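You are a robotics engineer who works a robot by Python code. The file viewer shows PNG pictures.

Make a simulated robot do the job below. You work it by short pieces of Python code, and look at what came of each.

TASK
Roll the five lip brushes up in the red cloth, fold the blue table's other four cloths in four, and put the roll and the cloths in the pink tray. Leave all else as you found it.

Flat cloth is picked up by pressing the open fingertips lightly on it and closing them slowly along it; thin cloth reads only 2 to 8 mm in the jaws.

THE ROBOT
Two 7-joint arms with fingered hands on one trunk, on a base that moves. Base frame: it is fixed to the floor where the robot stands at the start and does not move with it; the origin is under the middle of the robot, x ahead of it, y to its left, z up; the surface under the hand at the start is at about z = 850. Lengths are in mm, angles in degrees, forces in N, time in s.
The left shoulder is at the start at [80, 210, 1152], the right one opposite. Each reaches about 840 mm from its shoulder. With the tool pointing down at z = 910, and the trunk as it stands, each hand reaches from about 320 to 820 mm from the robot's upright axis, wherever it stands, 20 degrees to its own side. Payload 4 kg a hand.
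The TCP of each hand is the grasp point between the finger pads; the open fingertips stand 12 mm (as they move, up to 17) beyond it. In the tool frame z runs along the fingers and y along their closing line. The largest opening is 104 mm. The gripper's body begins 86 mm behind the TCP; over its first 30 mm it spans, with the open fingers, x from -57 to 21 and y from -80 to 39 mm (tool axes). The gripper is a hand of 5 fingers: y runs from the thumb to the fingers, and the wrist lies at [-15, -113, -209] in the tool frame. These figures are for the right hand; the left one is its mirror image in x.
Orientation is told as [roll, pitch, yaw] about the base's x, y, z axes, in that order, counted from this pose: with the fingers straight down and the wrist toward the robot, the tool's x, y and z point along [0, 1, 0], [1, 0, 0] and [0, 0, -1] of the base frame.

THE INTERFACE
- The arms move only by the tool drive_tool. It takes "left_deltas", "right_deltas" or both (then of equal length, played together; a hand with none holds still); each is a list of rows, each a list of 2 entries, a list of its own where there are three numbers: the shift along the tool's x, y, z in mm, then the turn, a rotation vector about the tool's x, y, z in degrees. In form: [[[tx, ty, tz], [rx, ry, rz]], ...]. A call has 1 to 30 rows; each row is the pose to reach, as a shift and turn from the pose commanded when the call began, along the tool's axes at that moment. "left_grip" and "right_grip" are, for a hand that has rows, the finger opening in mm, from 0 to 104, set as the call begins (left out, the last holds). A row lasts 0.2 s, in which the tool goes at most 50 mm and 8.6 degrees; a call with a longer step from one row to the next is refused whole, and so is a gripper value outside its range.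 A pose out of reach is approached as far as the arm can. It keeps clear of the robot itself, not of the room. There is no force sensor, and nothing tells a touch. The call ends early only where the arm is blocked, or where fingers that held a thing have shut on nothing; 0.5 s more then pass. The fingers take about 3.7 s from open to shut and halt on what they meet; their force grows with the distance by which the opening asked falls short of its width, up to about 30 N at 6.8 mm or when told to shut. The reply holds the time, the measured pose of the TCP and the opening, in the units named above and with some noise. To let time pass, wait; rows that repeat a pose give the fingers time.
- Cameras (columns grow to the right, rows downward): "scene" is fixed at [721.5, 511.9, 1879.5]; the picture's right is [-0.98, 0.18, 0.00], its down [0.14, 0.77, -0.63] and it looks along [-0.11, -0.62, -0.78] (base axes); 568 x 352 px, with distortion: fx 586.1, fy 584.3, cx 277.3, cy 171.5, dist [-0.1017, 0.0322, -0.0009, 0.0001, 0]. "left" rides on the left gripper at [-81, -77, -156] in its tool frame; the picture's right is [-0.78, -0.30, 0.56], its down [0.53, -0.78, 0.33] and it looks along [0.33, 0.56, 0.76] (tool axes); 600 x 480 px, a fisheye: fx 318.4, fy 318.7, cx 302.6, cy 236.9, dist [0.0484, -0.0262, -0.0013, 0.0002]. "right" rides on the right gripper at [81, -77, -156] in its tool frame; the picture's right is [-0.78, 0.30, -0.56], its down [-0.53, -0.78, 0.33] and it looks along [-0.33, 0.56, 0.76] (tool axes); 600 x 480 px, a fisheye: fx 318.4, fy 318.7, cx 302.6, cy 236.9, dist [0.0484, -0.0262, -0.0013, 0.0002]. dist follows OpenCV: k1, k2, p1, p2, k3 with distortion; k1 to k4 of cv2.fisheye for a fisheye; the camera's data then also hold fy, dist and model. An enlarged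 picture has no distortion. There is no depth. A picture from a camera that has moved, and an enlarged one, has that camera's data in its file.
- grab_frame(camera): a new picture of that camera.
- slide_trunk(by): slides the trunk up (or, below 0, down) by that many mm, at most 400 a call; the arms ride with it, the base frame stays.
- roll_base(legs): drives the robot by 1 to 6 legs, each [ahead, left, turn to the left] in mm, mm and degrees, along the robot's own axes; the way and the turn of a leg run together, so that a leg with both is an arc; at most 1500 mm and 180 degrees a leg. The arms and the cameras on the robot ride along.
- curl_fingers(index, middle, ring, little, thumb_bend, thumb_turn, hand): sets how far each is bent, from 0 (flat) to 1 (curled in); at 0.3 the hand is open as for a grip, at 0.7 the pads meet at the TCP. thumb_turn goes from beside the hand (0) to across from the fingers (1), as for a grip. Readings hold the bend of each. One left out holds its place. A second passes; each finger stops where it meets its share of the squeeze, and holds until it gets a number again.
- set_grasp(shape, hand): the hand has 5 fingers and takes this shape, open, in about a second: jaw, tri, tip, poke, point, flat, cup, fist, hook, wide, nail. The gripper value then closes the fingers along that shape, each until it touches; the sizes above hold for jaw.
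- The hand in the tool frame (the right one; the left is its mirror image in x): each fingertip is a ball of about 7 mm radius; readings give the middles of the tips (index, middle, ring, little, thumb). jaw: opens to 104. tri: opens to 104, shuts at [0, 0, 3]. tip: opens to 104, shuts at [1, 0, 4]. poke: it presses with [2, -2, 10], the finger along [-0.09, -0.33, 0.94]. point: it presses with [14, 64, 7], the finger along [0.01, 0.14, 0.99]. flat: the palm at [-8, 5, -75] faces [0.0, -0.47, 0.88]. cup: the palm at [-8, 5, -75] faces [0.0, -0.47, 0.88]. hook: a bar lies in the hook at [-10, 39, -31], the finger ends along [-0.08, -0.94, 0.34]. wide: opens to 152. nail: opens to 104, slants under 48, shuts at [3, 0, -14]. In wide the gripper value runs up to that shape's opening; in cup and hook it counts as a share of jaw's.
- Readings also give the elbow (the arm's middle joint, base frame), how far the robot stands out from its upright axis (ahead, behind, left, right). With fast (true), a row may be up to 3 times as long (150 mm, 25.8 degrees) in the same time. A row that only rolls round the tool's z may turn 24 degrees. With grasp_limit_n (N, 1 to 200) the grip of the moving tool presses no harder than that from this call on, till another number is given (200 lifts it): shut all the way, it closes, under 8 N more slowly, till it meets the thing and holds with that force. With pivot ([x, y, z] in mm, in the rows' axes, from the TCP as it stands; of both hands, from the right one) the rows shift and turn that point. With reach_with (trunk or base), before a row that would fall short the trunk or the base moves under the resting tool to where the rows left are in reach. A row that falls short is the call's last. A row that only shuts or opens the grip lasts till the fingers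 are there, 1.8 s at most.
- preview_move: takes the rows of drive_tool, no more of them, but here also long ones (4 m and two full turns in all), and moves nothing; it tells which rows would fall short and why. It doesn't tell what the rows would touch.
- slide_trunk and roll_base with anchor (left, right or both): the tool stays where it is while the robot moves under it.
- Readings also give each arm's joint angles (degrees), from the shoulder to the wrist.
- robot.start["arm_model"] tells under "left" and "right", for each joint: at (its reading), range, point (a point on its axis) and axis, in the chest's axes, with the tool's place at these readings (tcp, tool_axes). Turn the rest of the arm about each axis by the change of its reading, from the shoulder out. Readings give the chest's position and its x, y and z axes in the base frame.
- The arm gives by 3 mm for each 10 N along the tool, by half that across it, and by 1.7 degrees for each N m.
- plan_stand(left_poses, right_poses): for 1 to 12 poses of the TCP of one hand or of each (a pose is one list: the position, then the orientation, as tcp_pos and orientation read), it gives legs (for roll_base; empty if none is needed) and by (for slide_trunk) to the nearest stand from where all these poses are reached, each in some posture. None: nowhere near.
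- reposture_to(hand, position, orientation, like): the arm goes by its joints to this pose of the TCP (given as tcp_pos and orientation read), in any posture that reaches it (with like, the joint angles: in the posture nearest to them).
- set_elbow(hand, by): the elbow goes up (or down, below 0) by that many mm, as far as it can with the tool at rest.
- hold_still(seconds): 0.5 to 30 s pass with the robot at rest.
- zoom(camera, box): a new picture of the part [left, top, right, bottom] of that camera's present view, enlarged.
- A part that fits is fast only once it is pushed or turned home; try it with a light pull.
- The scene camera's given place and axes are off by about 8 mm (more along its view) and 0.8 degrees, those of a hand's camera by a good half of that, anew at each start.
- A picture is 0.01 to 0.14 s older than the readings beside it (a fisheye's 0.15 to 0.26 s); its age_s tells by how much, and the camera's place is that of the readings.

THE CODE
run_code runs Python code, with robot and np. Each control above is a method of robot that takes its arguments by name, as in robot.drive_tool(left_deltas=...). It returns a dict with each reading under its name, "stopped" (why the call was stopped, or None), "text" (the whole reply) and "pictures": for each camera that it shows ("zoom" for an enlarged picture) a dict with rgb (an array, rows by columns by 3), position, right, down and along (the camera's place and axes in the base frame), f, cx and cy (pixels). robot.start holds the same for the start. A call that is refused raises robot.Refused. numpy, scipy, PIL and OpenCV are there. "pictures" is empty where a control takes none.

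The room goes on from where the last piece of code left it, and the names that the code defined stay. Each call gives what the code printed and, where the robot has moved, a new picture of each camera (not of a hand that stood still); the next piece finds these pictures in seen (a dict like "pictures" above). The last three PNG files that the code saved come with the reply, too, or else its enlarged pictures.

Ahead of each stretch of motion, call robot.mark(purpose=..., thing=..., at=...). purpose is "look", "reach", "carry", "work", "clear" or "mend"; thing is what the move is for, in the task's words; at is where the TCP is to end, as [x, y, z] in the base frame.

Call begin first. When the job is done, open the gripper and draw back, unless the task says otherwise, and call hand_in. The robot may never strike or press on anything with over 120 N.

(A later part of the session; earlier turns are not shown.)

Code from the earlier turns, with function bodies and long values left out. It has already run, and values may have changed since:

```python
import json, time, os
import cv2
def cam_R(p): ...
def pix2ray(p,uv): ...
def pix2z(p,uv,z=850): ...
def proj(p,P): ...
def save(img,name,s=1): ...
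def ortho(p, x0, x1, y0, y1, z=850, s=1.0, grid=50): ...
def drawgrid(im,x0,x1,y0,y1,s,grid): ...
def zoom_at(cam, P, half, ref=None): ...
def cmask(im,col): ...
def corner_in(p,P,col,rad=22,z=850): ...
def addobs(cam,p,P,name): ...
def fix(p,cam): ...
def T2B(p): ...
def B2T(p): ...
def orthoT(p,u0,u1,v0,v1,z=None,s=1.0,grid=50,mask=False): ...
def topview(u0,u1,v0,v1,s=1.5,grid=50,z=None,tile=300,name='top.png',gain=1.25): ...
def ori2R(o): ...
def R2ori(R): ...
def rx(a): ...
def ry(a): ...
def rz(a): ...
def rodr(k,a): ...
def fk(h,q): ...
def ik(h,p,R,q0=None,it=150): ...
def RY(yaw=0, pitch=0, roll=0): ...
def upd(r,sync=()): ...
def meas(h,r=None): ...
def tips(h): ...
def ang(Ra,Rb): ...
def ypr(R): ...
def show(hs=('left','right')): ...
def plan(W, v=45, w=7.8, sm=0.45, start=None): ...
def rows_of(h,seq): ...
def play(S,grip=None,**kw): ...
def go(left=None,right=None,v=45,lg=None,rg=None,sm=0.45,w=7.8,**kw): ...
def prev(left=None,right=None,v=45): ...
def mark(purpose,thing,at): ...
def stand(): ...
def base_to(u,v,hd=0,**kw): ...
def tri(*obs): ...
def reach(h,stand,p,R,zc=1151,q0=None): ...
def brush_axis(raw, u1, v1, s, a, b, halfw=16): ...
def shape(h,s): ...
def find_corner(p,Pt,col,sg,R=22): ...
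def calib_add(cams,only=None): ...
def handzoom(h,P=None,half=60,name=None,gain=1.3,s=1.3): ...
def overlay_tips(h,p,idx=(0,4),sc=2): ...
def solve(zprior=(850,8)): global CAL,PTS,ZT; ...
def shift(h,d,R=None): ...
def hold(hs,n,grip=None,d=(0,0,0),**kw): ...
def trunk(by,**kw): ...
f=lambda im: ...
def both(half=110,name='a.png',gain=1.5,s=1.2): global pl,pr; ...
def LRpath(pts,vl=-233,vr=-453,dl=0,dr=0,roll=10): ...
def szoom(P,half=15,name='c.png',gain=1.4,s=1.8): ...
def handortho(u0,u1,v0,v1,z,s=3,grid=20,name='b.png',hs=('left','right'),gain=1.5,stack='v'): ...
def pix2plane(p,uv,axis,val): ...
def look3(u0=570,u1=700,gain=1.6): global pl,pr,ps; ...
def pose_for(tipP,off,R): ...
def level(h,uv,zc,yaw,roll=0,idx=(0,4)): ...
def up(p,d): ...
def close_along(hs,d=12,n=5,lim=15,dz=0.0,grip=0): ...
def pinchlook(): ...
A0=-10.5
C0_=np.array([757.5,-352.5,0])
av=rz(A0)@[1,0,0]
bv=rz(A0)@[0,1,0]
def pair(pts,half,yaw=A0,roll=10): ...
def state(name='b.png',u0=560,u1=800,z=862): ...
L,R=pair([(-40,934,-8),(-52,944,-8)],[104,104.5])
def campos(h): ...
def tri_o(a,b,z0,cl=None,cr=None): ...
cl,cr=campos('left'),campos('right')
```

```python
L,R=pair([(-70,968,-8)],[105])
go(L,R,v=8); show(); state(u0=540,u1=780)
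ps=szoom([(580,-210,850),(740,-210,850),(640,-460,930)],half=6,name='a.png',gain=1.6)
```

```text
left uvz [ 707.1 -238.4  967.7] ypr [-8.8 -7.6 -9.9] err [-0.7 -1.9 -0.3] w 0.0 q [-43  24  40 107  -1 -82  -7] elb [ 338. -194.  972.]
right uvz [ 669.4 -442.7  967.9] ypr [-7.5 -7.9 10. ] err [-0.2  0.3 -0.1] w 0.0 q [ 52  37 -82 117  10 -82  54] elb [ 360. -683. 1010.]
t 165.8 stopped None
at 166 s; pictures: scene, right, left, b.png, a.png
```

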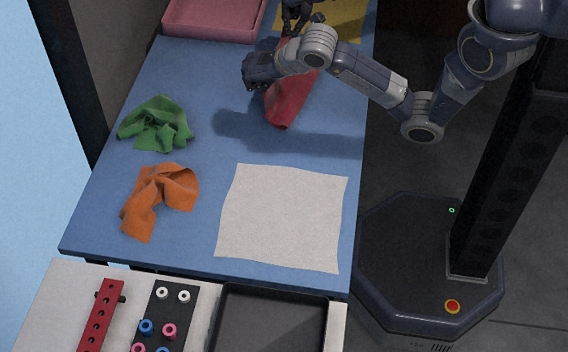

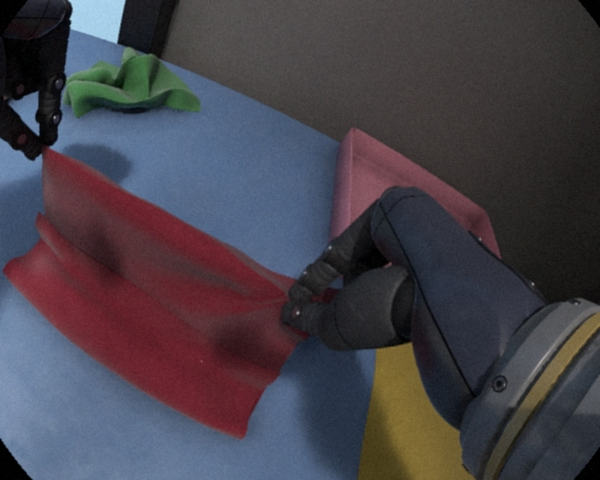

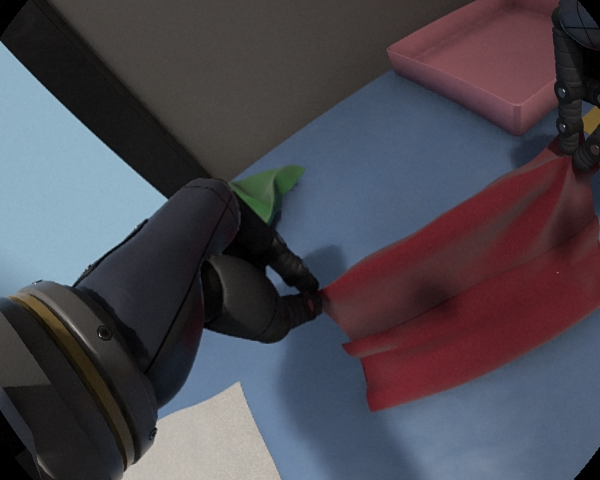

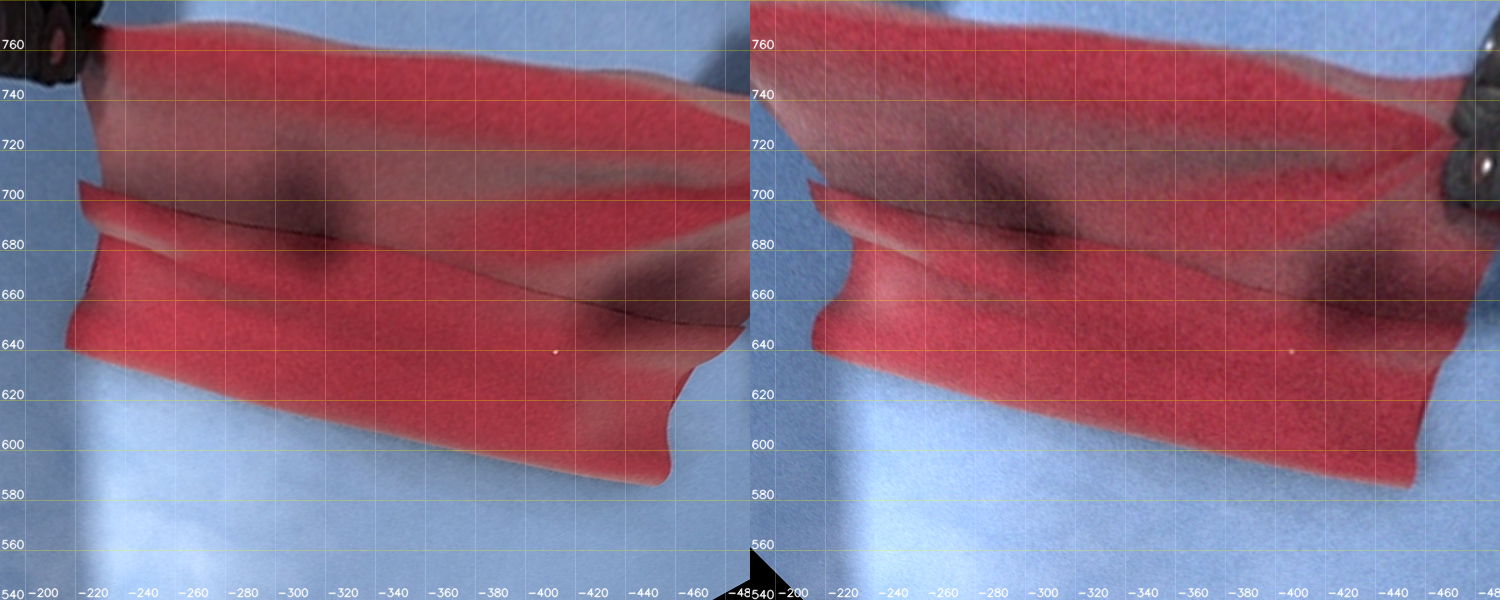

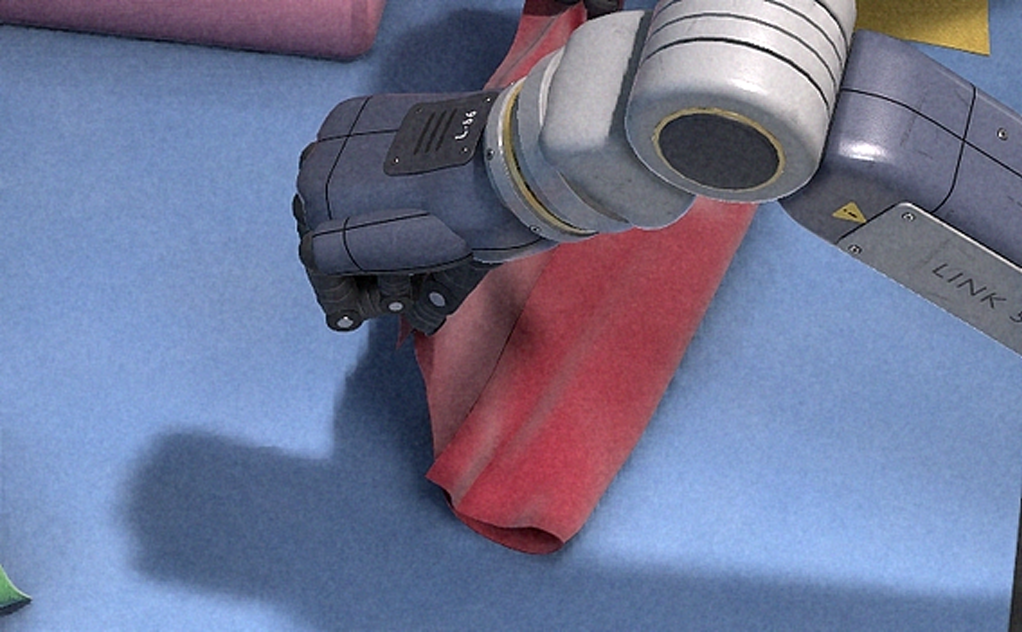

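```python
cl,cr=campos('left'),campos('right'); print(cl,cr)
print('dot',tri_o((639.5,-412),(639.5,-406.5),862,cl,cr))
print('flap1 L corner',tri_o((708,-221.5),(708.5,-213),862,cl,cr)); print('flap1 R corner',tri_o((649.5,-488),(650,-476),862,cl,cr))
p=ps
print('edge in scene',[B2T(pix2z(p,[np.array(q)/1.8],z))[0].round(1) for q in [(500,358),(535,275)] for z in (875,885)])
for q in [(686,-320),(678,-355),(665,-395)]:
    d=np.array([*q,862])-cl; print([ (cl+d*(z-cl[2])/d[2]).round(1) for z in (875,885)])
```

```text
[ 593.97839673 -274.70578712 1130.80947848] [ 575.46491812 -374.70627319 1127.95307822]
dot [ 636.7 -405.   875.4]
flap1 L corner [ 698.7 -225.5  882.7]
flap1 R corner [ 643.  -465.6  889.8]
edge in scene [array([ 680.9, -305.9,  875. ]), array([ 679.2, -295.6,  885. ]), array([ 674.6, -359. ,  875. ]), array([ 672.9, -348.2,  885. ])]
[array([ 681.5, -317.8,  875. ]), array([ 678.1, -316.1,  885. ])]
[array([ 673.9, -351.1,  875. ]), array([ 670.8, -348.1,  885. ])]
[array([ 661.6, -389.2,  875. ]), array([ 658.9, -384.7,  885. ])]
at 166 s; pictures: none, as the robot has not moved
```

```python
def grab_patch(cam,u0,u1,v0,v1,z0,z1,avg=1):
    P=[(a,b,z) for a in(u0,u1) for b in(v0,v1) for z in(z0,z1)]
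    ps_=[]
    for i in range(avg):
        ps_.append(szoom(P,half=3,name=None) if cam=='scene' else handzoom(cam,P,4))
    p=dict(ps_[0]); p['rgb']=np.mean([q['rgb'].astype(np.float32) for q in ps_],0).astype(np.float32); return p
def sweep(pics,u0,u1,v0,v1,z0=849,z1=900,dz=0.75,s=2.0,win=5,hp=3.0,lp=0.7):
    zs=np.arange(z0,z1,dz); V=[]
    G=[]
    for p in pics:
        q=dict(p); q['rgb']=np.log(p['rgb'].astype(np.float32).sum(-1)+10).astype(np.float32); G.append(q)
    for z in zs:
        I=[]
        for q in G:
            im=orthoT(q,u0,u1,v0,v1,z=z,s=s,grid=0); im=cv2.GaussianBlur(im,(0,0),lp*s*0.5)-cv2.GaussianBlur(im,(0,0),hp*s); im=im/np.sqrt(cv2.GaussianBlur(im*im,(0,0),2*s)+1e-6); I.append(im)
        c=0;n=0
        for i in range(len(I)):
            for j in range(i+1,len(I)): c=c+cv2.GaussianBlur(I[i]*I[j],(0,0),win*s*0.5); n+=1
        V.append(c/n)
    V=np.array(V); return zs,V
t0=time.time()
box=(590,700,-400,-290)
P2=[grab_patch(h,*box,850,890,avg=2) for h in('left','right')]
zs,V=sweep(P2,*box)
Hh=zs[V.argmax(0)]; print(V.max(0).mean(),time.time()-t0)
col=cv2.applyColorMap(np.clip((Hh-849)*5,0,255).astype(np.uint8),cv2.COLORMAP_JET)[...,::-1].copy()
prof=V[:,:,100:120].mean(-1)[::-1]; prof=cv2.resize(np.clip(prof*400,0,255).astype(np.uint8),(220*3,int(len(zs)*0.75*6)))
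save(drawgrid(cv2.resize(col,None,fx=3,fy=3),*box,6,10),'a.png'); save(prof,'b.png')
for v in (20,110,200): print(box[3]-v/2,[(int(box[1]-r/2),float(zs[V[:,r,v-8:v+8].mean(-1).argmax()])) for r in range(10,220,10)])
```

```text
0.43410093 3.7317750453948975
-300.0 [(695, 849.0), (690, 857.25), (685, 899.25), (680, 859.5), (675, 864.75), (670, 881.25), (665, 872.25), (660, 894.75), (655, 897.75), (650, 874.5), (645, 875.25), (640, 894.75), (635, 852.75), (630, 851.25), (625, 863.25), (620, 862.5), (615, 888.75), (610, 899.25), (605, 849.75), (600, 862.5), (595, 884.25)]
-345.0 [(695, 873.0), (690, 849.0), (685, 857.25), (680, 873.0), (675, 888.75), (670, 896.25), (665, 895.5), (660, 877.5), (655, 879.0), (650, 894.0), (645, 894.75), (640, 873.75), (635, 875.25), (630, 875.25), (625, 861.75), (620, 852.0), (615, 849.0), (610, 883.5), (605, 899.25), (600, 891.75), (595, 899.25)]
-390.0 [(695, 862.5), (690, 857.25), (685, 870.0), (680, 884.25), (675, 899.25), (670, 872.25), (665, 885.75), (660, 895.5), (655, 899.25), (650, 864.75), (645, 864.0), (640, 882.75), (635, 857.25), (630, 875.25), (625, 876.0), (620, 877.5), (615, 895.5), (610, 872.25), (605, 870.75), (600, 883.5), (595, 899.25)]
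at 166 s; pictures: a.png, b.png
```

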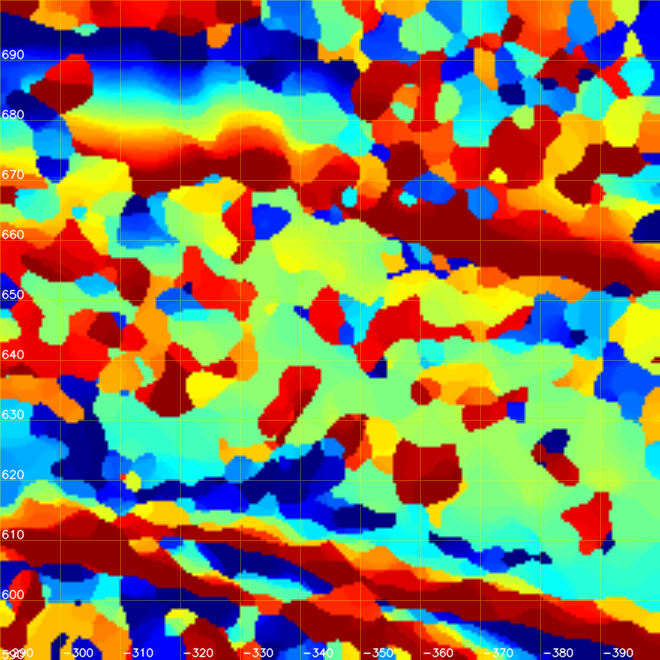

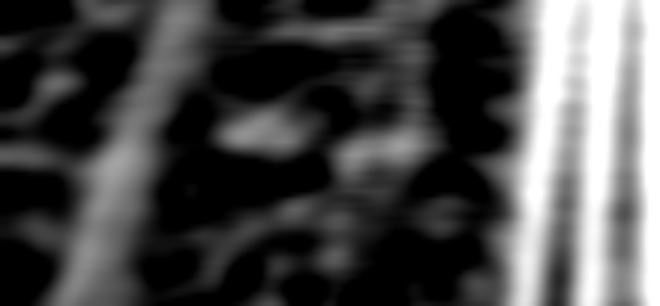

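```python
t0=time.time()
P2=[grab_patch(h,*box,850,890,avg=10) for h in('left','right')]; print(time.time()-t0)
best=None
for du in (-1.5,-1,-0.5,0,0.5,1,1.5):
    q=dict(P2[1]); q['position']=P2[1]['position']+T2B([du,0,0])
    zs,V=sweep([P2[0],q],620,660,-390,-320,z0=865,z1=885,dz=1,win=6); print(du,round(float(V.max(0).mean()),3),end='; ')
    if best is None or V.max(0).mean()>best[0]: best=(V.max(0).mean(),q)
zs,V=sweep([P2[0],best[1]],*box,win=6,hp=2.5)
Hh=zs[V.argmax(0)]
col=cv2.applyColorMap(np.clip((Hh-849)*5,0,255).astype(np.uint8),cv2.COLORMAP_JET)[...,::-1].copy(); col[V.max(0)<0.35]=0
save(np.hstack([drawgrid(cv2.resize(col,None,fx=3,fy=3),*box,6,10),np.clip(orthoT(P2[0],*box,z=875,s=6,grid=0)*2,0,255).astype(np.uint8)]),'a.png')
print()
for v in (20,110,200): print(box[3]-v/2,[(int(box[1]-r/2),float(zs[V[:,r,v-8:v+8].mean(-1).argmax()])) for r in range(50,200,10)])
```

```text
11.91846489906311
-1.5 0.184; -1 0.203; -0.5 0.234; 0 0.357; 0.5 0.577; 1 0.667; 1.5 0.542; 
-300.0 [(675, 897.75), (670, 876.0), (665, 872.25), (660, 872.25), (655, 873.75), (650, 875.25), (645, 875.25), (640, 873.75), (635, 870.75), (630, 868.5), (625, 865.5), (620, 859.5), (615, 868.5), (610, 897.0), (605, 851.25)]
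-345.0 [(675, 880.5), (670, 897.0), (665, 885.75), (660, 880.5), (655, 876.75), (650, 874.5), (645, 874.5), (640, 875.25), (635, 876.0), (630, 875.25), (625, 874.5), (620, 872.25), (615, 870.0), (610, 868.5), (605, 860.25)]
-390.0 [(675, 887.25), (670, 870.75), (665, 884.25), (660, 887.25), (655, 898.5), (650, 883.5), (645, 879.75), (640, 876.0), (635, 875.25), (630, 875.25), (625, 876.0), (620, 876.0), (615, 874.5), (610, 873.0), (605, 870.75)]
at 166 s; pictures: a.png
```

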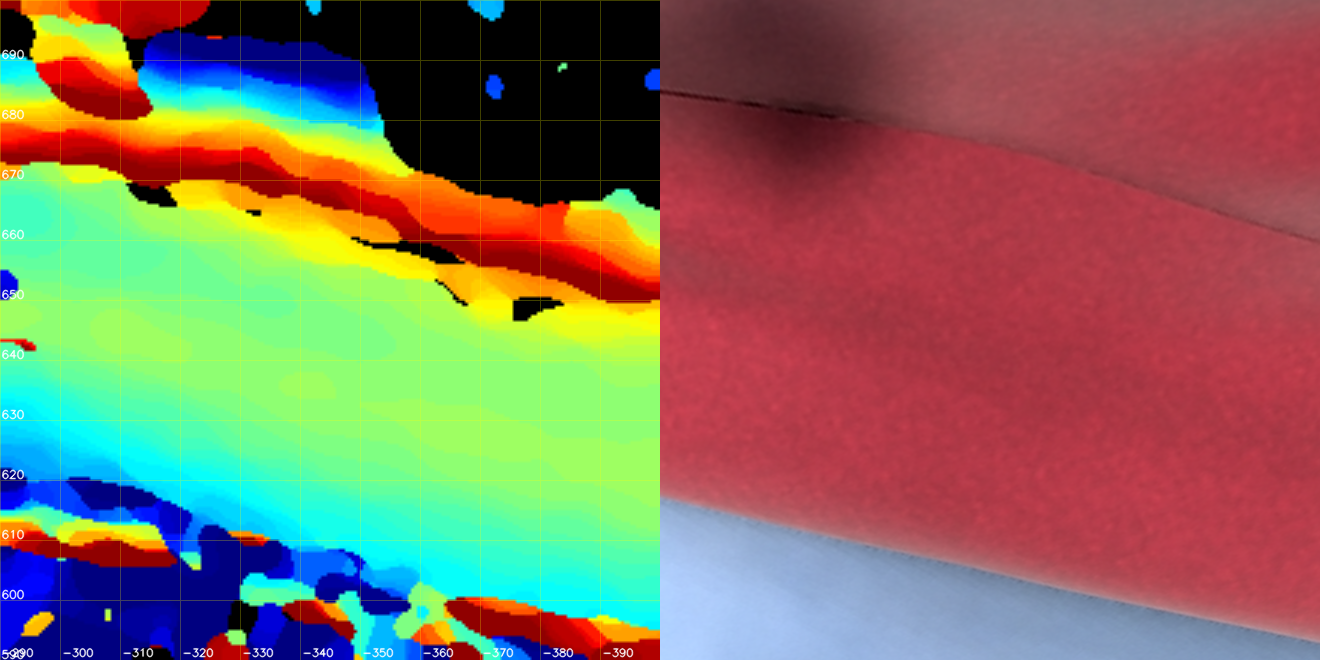

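```python
def hmap(box,z0=849,z1=900,avg=6,name='a.png',test=None,hs=('left','right'),prof=(),step=5,sc=3):
    P2=[grab_patch(h,*box,z0,z1,avg=avg) for h in hs]
    bl=B2T(P2[1]['position']-P2[0]['position']); n=np.array([-bl[1],bl[0],0]); n/=np.linalg.norm(n)
    cu,cv_=(box[0]+box[1])/2,(box[2]+box[3])/2; test=test or (cu-20,cu+20,cv_-30,cv_+30); best=None; sc_=[]
    for du in np.arange(-2,2.1,0.5):
        q=dict(P2[1]); q['position']=P2[1]['position']+T2B(n*du)
        zs,V=sweep([P2[0],q],*test,z0=z0,z1=z1,dz=1.5,win=6); m=np.median(V.max(0)); sc_.append(round(float(m),2))
        if best is None or m>best[0]: best=(m,q,du)
    zs,V=sweep([P2[0],best[1]],*box,z0=z0,z1=z1,win=5,hp=2.0); print('epi',best[2],sc_)
    Hh=zs[V.argmax(0)]; Q=V.max(0)
    col=cv2.applyColorMap(np.clip((Hh-z0)*255/(z1-z0),0,255).astype(np.uint8),cv2.COLORMAP_JET)[...,::-1].copy(); col[Q<0.35]=0
    save(np.hstack([drawgrid(cv2.resize(col,None,fx=sc,fy=sc),*box,2*sc,10 if sc>=2 else 20),drawgrid(np.clip(orthoT(P2[0],*box,z=(z0+z1)/2,s=2*sc,grid=0)*1.8,0,255).astype(np.uint8),*box,2*sc,20)]),name)
    for v in prof:
        c=int((box[3]-v)*2); W=V[:,:,max(0,c-6):c+6].mean(-1)
        print(v,' '.join(f'{int(box[1]-r/2)}:{zs[W[:,r].argmax()]:.0f}'+('' if W[:,r].max()>0.35 else '?') for r in range(4,W.shape[1],2*step)))
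    return zs,V
L,R=pair([(-88,991,-8)],[105])
go(L,R,v=8); show(); state(u0=520,u1=760)
_=hmap((570,680,-400,-290),prof=(-305,-345,-385))
```

```text
left uvz [ 689.5 -235.6  990.6] ypr [-8.8 -7.7 -9.9] err [-0.6 -2.4 -0.4] w 0.0 q [-44  25  41 112  -2 -87  -7] elb [ 339. -199.  974.]
right uvz [ 651.7 -438.8  991.2] ypr [-7.5 -7.9 10. ] err [-0.2  0.9  0.2] w 0.0 q [ 50  39 -81 122  12 -87  56] elb [ 369. -685. 1016.]
t 167.7 stopped None
epi 1.0 [0.21, 0.21, 0.21, 0.23, 0.37, 0.6, 0.69, 0.56, 0.34]
-305 678:897 673:898 668:849? 663:859 658:875 653:890 648:899 643:875 638:874 633:874 628:874 623:874 618:874 613:873 608:890 603:851 598:856 593:849? 588:850 583:849? 578:849 573:850
-345 678:880? 673:872? 668:874? 663:854? 658:855? 653:862 648:876 643:889 638:879 633:878 628:878 623:875 618:874 613:874 608:874 603:873 598:870 593:866 588:849 583:880 578:865? 573:895
-385 678:884? 673:894? 668:893? 663:893? 658:892? 653:880? 648:890? 643:869? 638:875? 633:883 628:890 623:882 618:879 613:878 608:874 603:873 598:873 593:872 588:871 583:868 578:899 573:849
at 168 s; pictures: scene, right, left, b.png, a.png
```

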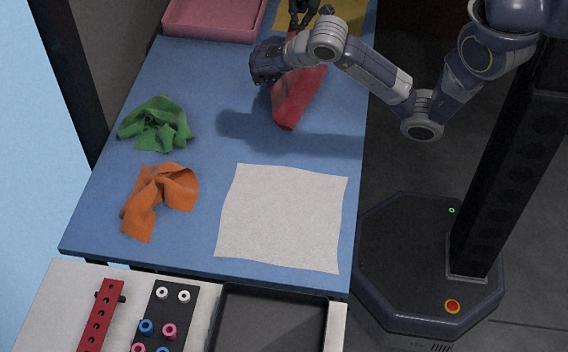

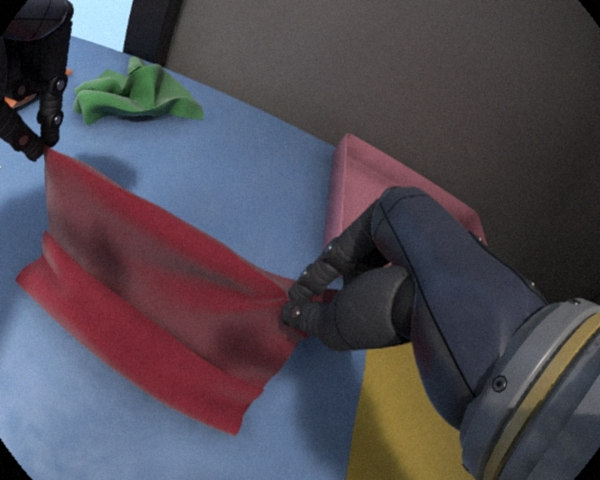

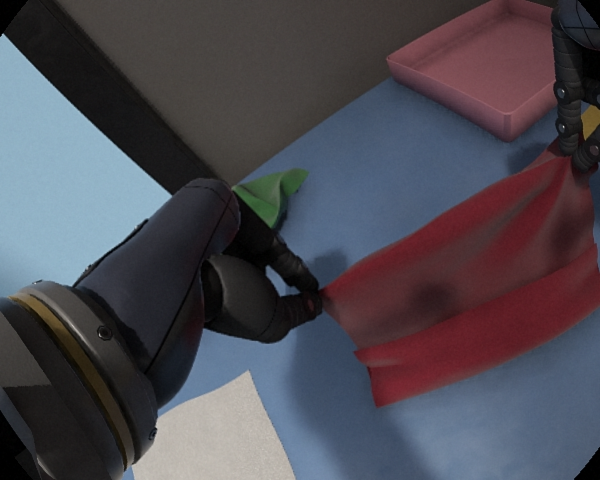

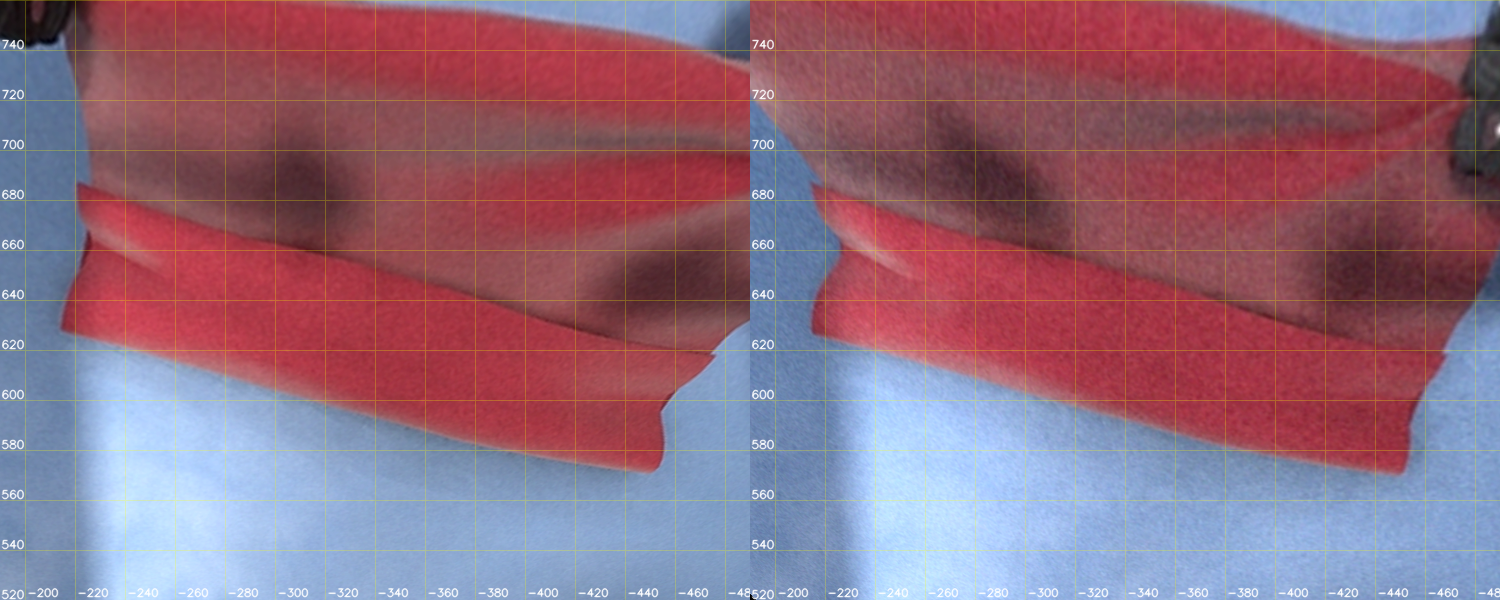

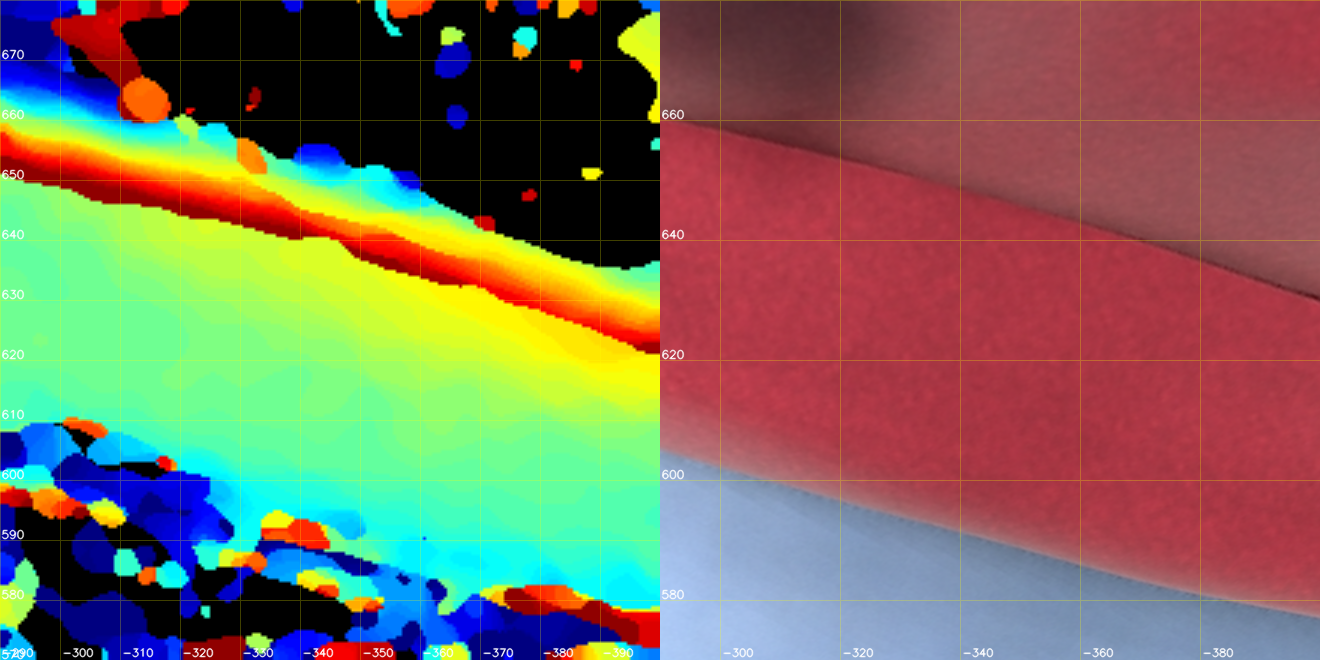

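```python
mark('work','roll the red cloth round the lip brushes',(555,-210,930))
C0_=C0_+av*(-124); A0=-12; av=rz(A0)@[1,0,0]; bv=rz(A0)@[0,1,0]; print(C0_)
pts=[(124*np.cos(np.radians(a)),873+3.6+r*np.sin(np.radians(a)),-8) for a,r in [(88,124),(105,124),(122,123),(138,122),(152,121)]]
L,R=pair(pts,[105]*5,yaw=A0); prev(L,R)
go(L,R,v=13); show()
ps=szoom([(520,-200,850),(700,-200,850),(600,-460,930)],half=6,name='a.png',gain=1.6)
state(u0=480,u1=720,z=875)
```

```text
[ 635.57639146 -329.90279484    0.        ]
every row is in reach
left fingertips at the last pose, as now bent (base frame): [[448.0, -385.0, 930.0], [446.0, -360.0, 989.0], [454.0, -344.0, 992.0], [458.0, -332.0, 994.0], [439.0, -377.0, 929.0]]
right fingertips at the last pose, as now bent (base frame): [[341.0, -559.0, 930.0], [319.0, -569.0, 989.0], [308.0, -583.0, 993.0], [300.0, -593.0, 995.0], [330.0, -552.0, 928.0]]
left uvz [ 549.5 -205.4  933. ] ypr [-10.   -8.   -9.8] err [-0.8 -1.  -0.4] w 0.0 q [-52 -23  35 133  11 -68  18] elb [179. -12. 982.]
right uvz [ 506.8 -409.1  933.4] ypr [-9.  -7.8 10. ] err [ 0.1  0.7 -0. ] w 0.0 q [  70   38 -137  136  -19  -92   85] elb [ 318. -720. 1025.]
t 171.4 stopped None
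at 172 s; pictures: scene, right, left, a.png, b.png
```

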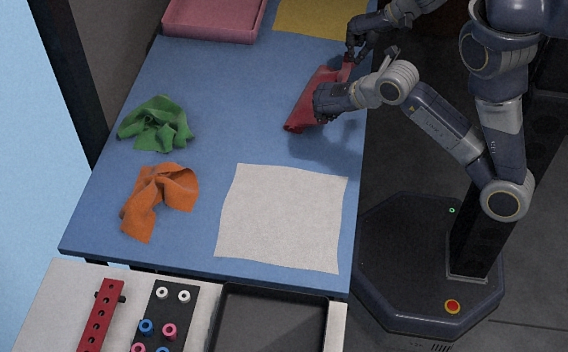

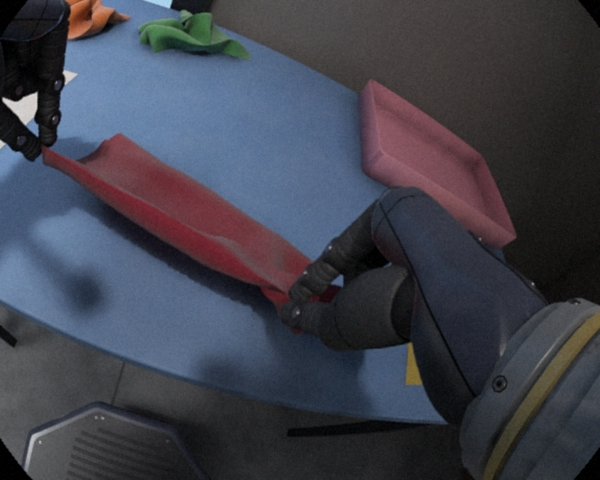

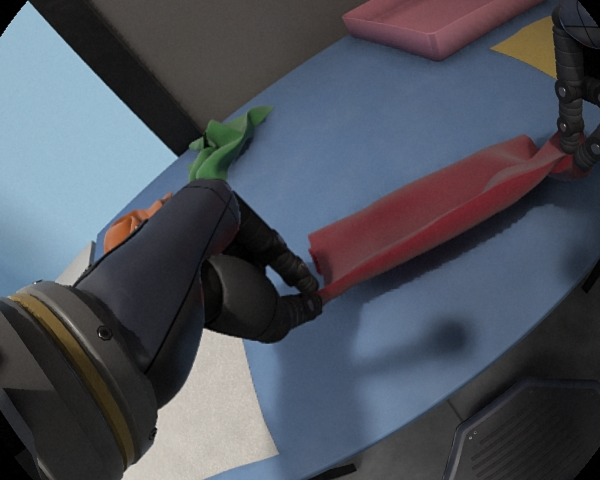

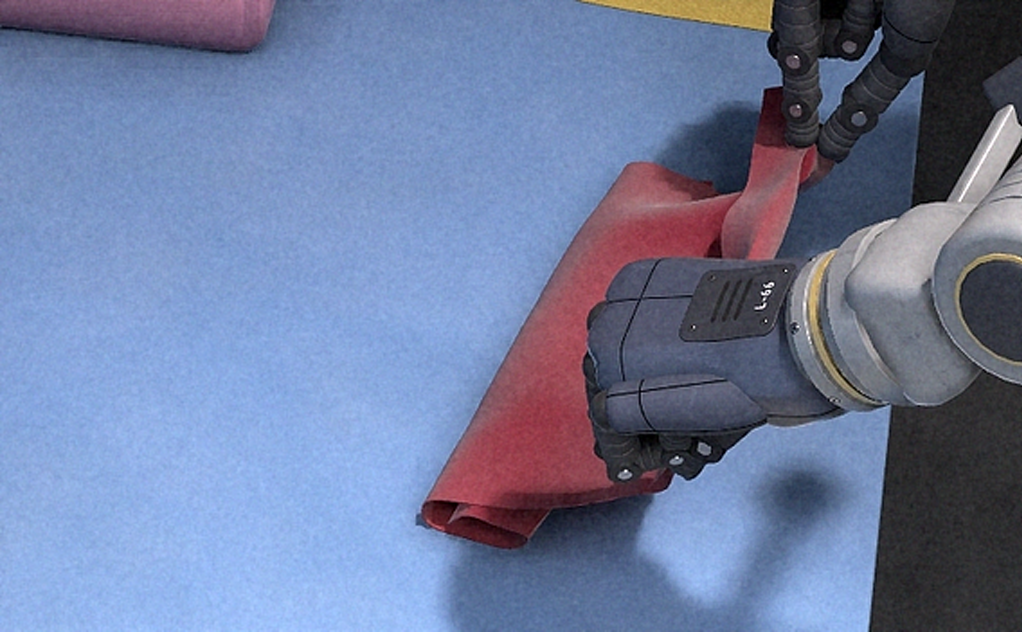

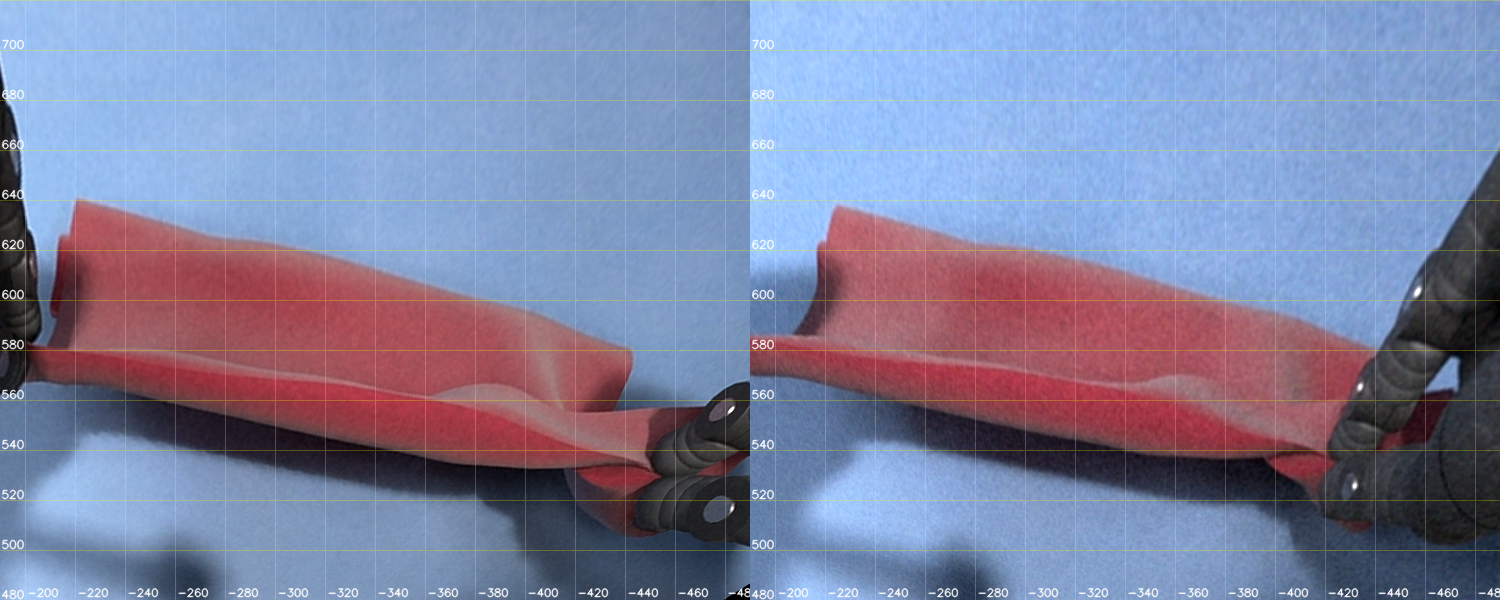

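```python
ps=szoom([(560,-205,850),(650,-205,850),(600,-240,880)],half=4,name='a.png',gain=1.7)
pl=handzoom('left',[(560,-205,850),(650,-205,850),(560,-300,900)],15,'b.png',gain=1.7)
pr=handzoom('right',[(500,-450,850),(600,-450,850),(520,-350,930)],15,'c.png',gain=1.7)
```

```text
at 172 s; pictures: a.png, b.png, c.png
```

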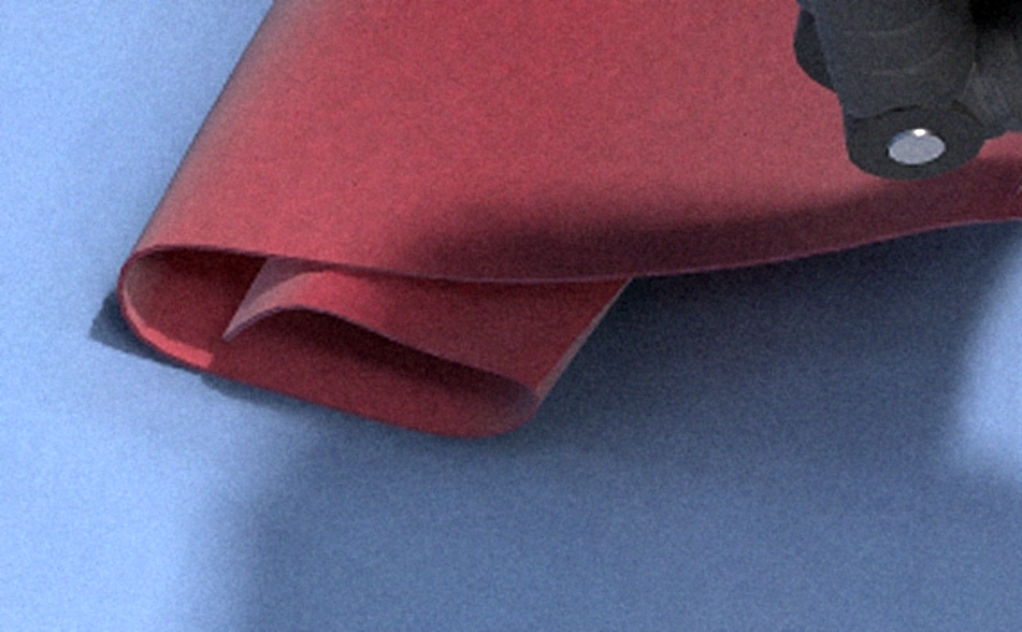

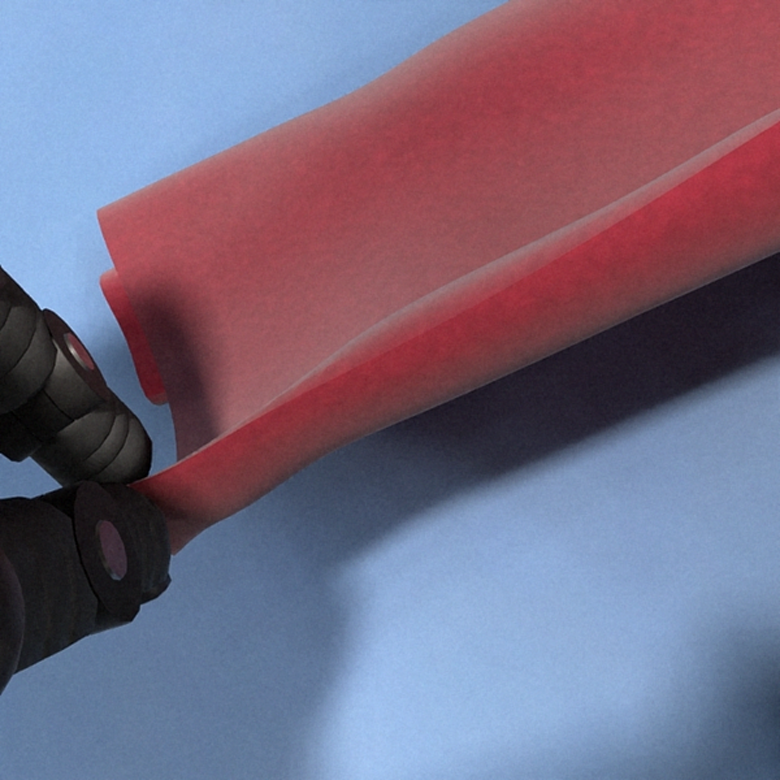

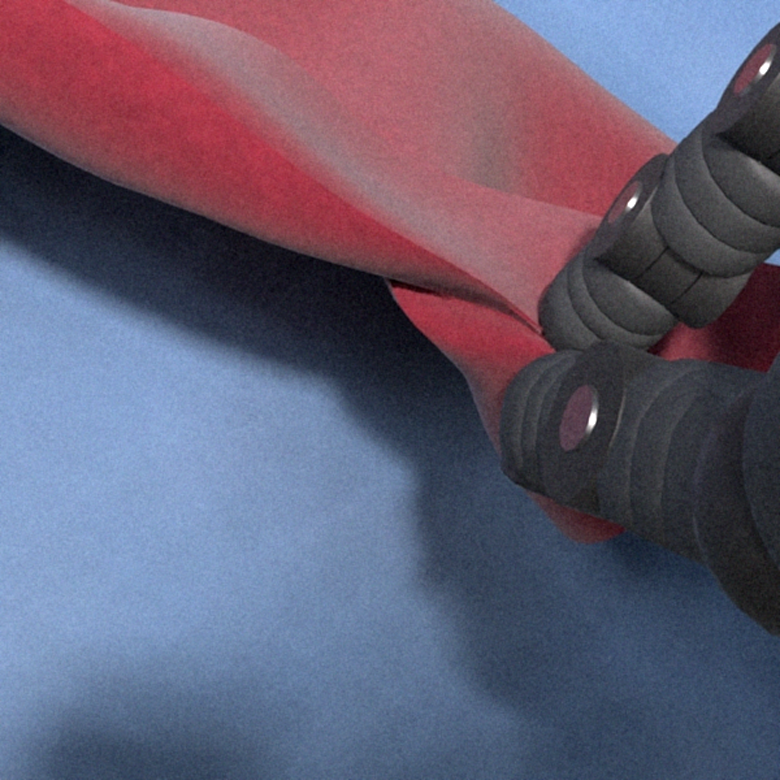

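```python
L,R=pair([(-128,908,-8),(-140,880,-8)],[104,104],yaw=A0); prev(L,R)
go(L,R,v=13); show()
mark('clear','red cloth',(520,-150,930))
hold(['left','right'],1,26,grasp_limit_n=200)
go([shift('left',(-2,25,10)),((540,-110,950),RY(-5,0,-5))],[shift('right',(-5,-22,10)),((520,-420,935),RY(-10,0,6))],v=[12,28]); show()
shape('right','jaw')
ps=szoom([(460,-190,850),(650,-190,850),(560,-460,880)],half=6,name='a.png',gain=1.6)
raw=topview(440,670,-480,-170,s=3.5,z=860,name='b.png',tile=160,grid=10,gain=1.6)
```

```text
every row is in reach
left fingertips at the last pose, as now bent (base frame): [[421.0, -370.0, 877.0], [420.0, -344.0, 935.0], [427.0, -329.0, 938.0], [432.0, -317.0, 941.0], [413.0, -361.0, 875.0]]
right fingertips at the last pose, as now bent (base frame): [[316.0, -541.0, 877.0], [293.0, -552.0, 935.0], [283.0, -566.0, 939.0], [274.0, -576.0, 942.0], [304.0, -535.0, 875.0]]
left uvz [ 519.6 -199.6  879.5] ypr [-10.   -8.   -9.8] err [-0.6 -0.6 -0.5] w 0.0 q [-48 -36  23 129   5 -50  26] elb [ 134.   29. 1021.]
right uvz [ 477.9 -401.3  880.2] ypr [-9.  -7.9 10. ] err [0.8 1.3 0.2] w 0.0 q [  54   47 -146  129  -22  -94  111] elb [ 388. -725. 1058.]
t 173.2 stopped None
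left uvz [ 539.9 -110.7  949.8] ypr [-5.  0. -5.] err [-0.1 -0.7 -0.2] w 28.9 q [-64 -26  67 135  26 -84  12] elb [193.   7. 986.]
right uvz [ 520.1 -419.2  935.1] ypr [-9.7 -0.1  6.1] err [0.1 0.8 0.1] w 26.0 q [  38   74 -121  134   21  -92  117] elb [ 484. -723. 1179.]
t 176.4 stopped None
at 181 s; pictures: scene, right, left, a.png, b.png
```

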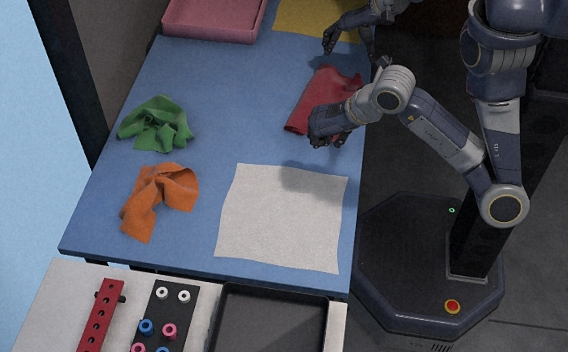

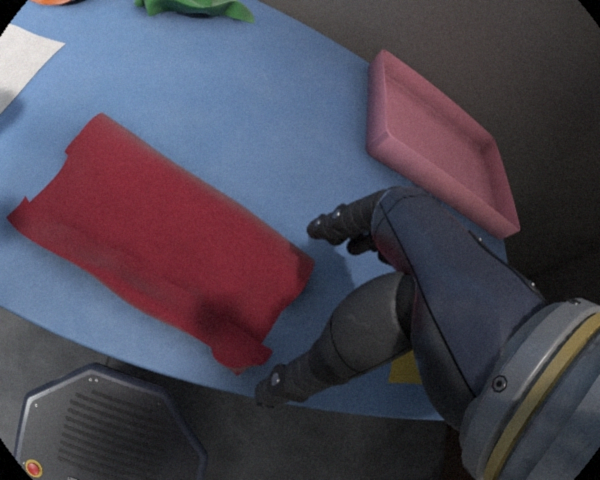

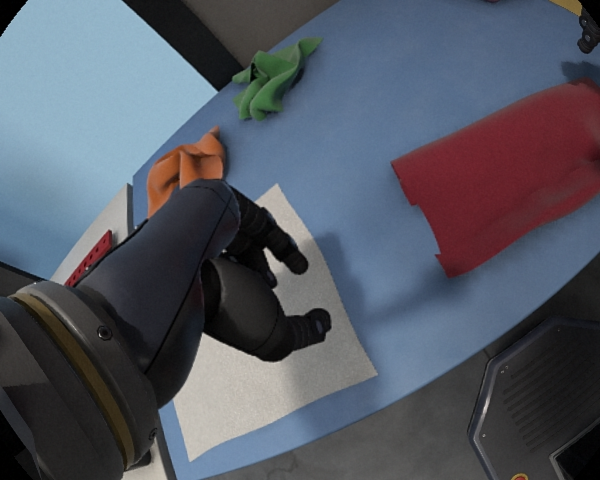

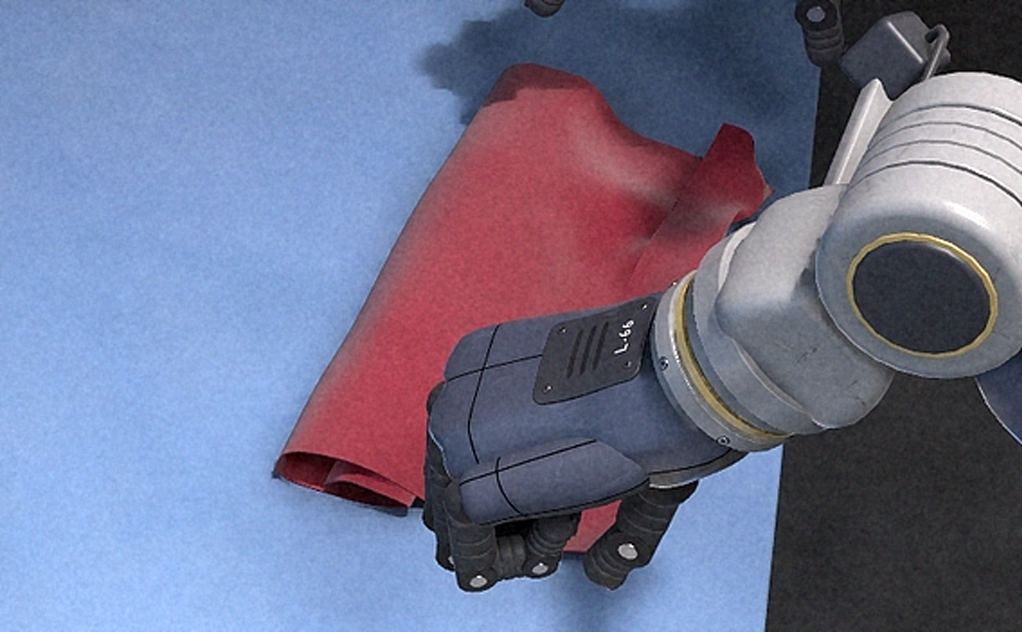

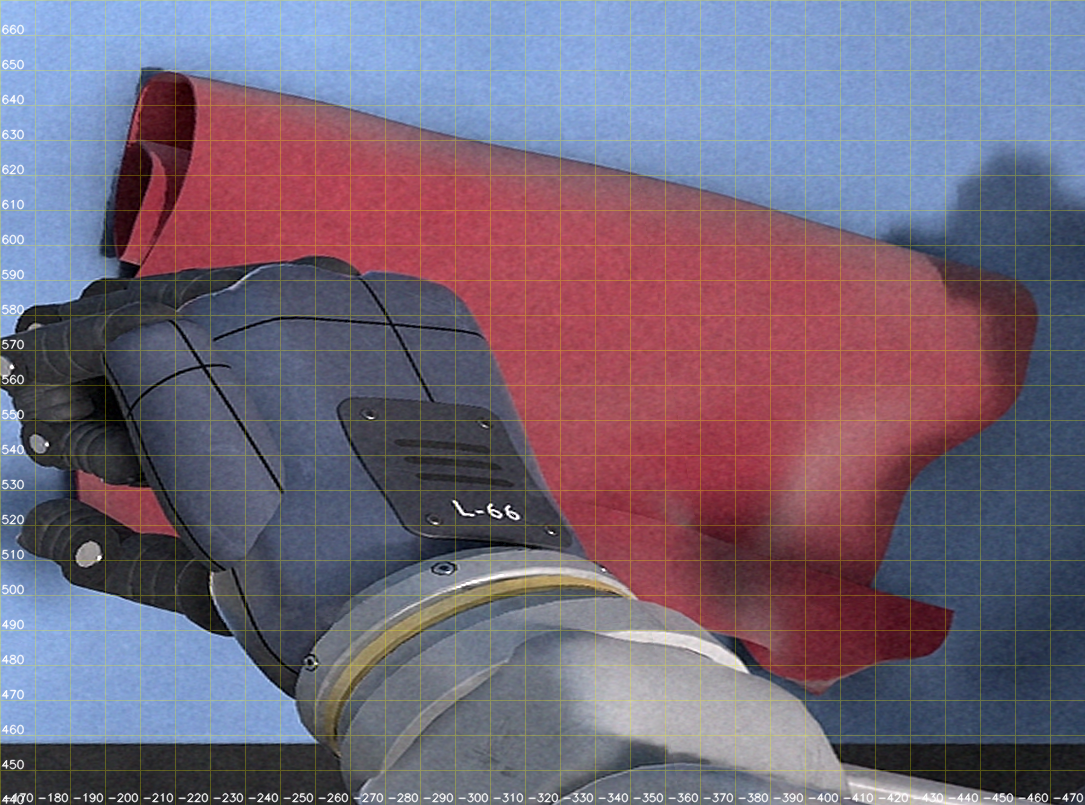

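```python
_=hmap((480,650,-440,-220),z0=848,z1=888,prof=(-260,-300,-335,-370,-410),sc=1.6,test=(570,610,-370,-300),avg=5)
```

```text
epi 0.0 [0.35, 0.36, 0.38, 0.46, 0.52, 0.5, 0.41, 0.33, 0.31]
-260 648:855 643:859 638:864 633:869 628:871? 623:872 618:872 613:871 608:871 603:869 598:868? 593:866 588:864 583:863 578:879? 573:857 568:855 563:853 558:852 553:850 548:850 543:850 538:854 533:867 528:873? 523:857 518:848? 513:858 508:872 503:874? 498:854? 493:848 488:878? 483:872?
-300 648:852? 643:849? 638:854 633:859 628:865 623:870 618:874 613:875 608:875 603:874 598:874 593:870 588:870 583:868 578:868 573:863 568:859 563:857? 558:853 553:852 548:850 543:850 538:850 533:862 528:856? 523:857 518:873? 513:862 508:862 503:848? 498:850? 493:848? 488:848? 483:866
-335 648:858 643:849? 638:858? 633:852? 628:858 623:863 618:869 613:874 608:874 603:874 598:874 593:874 588:872 583:870 578:869 573:867 568:864 563:862 558:858 553:855 548:852 543:851 538:850 533:850 528:852 523:862 518:851 513:852? 508:850? 503:862 498:863 493:883 488:858? 483:876
-370 648:860? 643:863? 638:867? 633:856? 628:856? 623:856 618:862 613:867 608:872 603:874? 598:875 593:875 588:874 583:873 578:870 573:870 568:867 563:865 558:863 553:859? 548:855 543:853 538:852 533:851 528:883? 523:857 518:858 513:860? 508:861 503:862? 498:867? 493:863? 488:848? 483:852
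-410 648:875? 643:886 638:868? 633:858? 628:852? 623:854? 618:865? 613:868? 608:862 603:866 598:870 593:882 588:886 583:873 578:872 573:870 568:869 563:868 558:865 553:862? 548:858 543:851? 538:856? 533:853? 528:852 523:851 518:850 513:850 508:856 503:857? 498:854? 493:853? 488:852 483:852?
at 193 s; pictures: a.png
```

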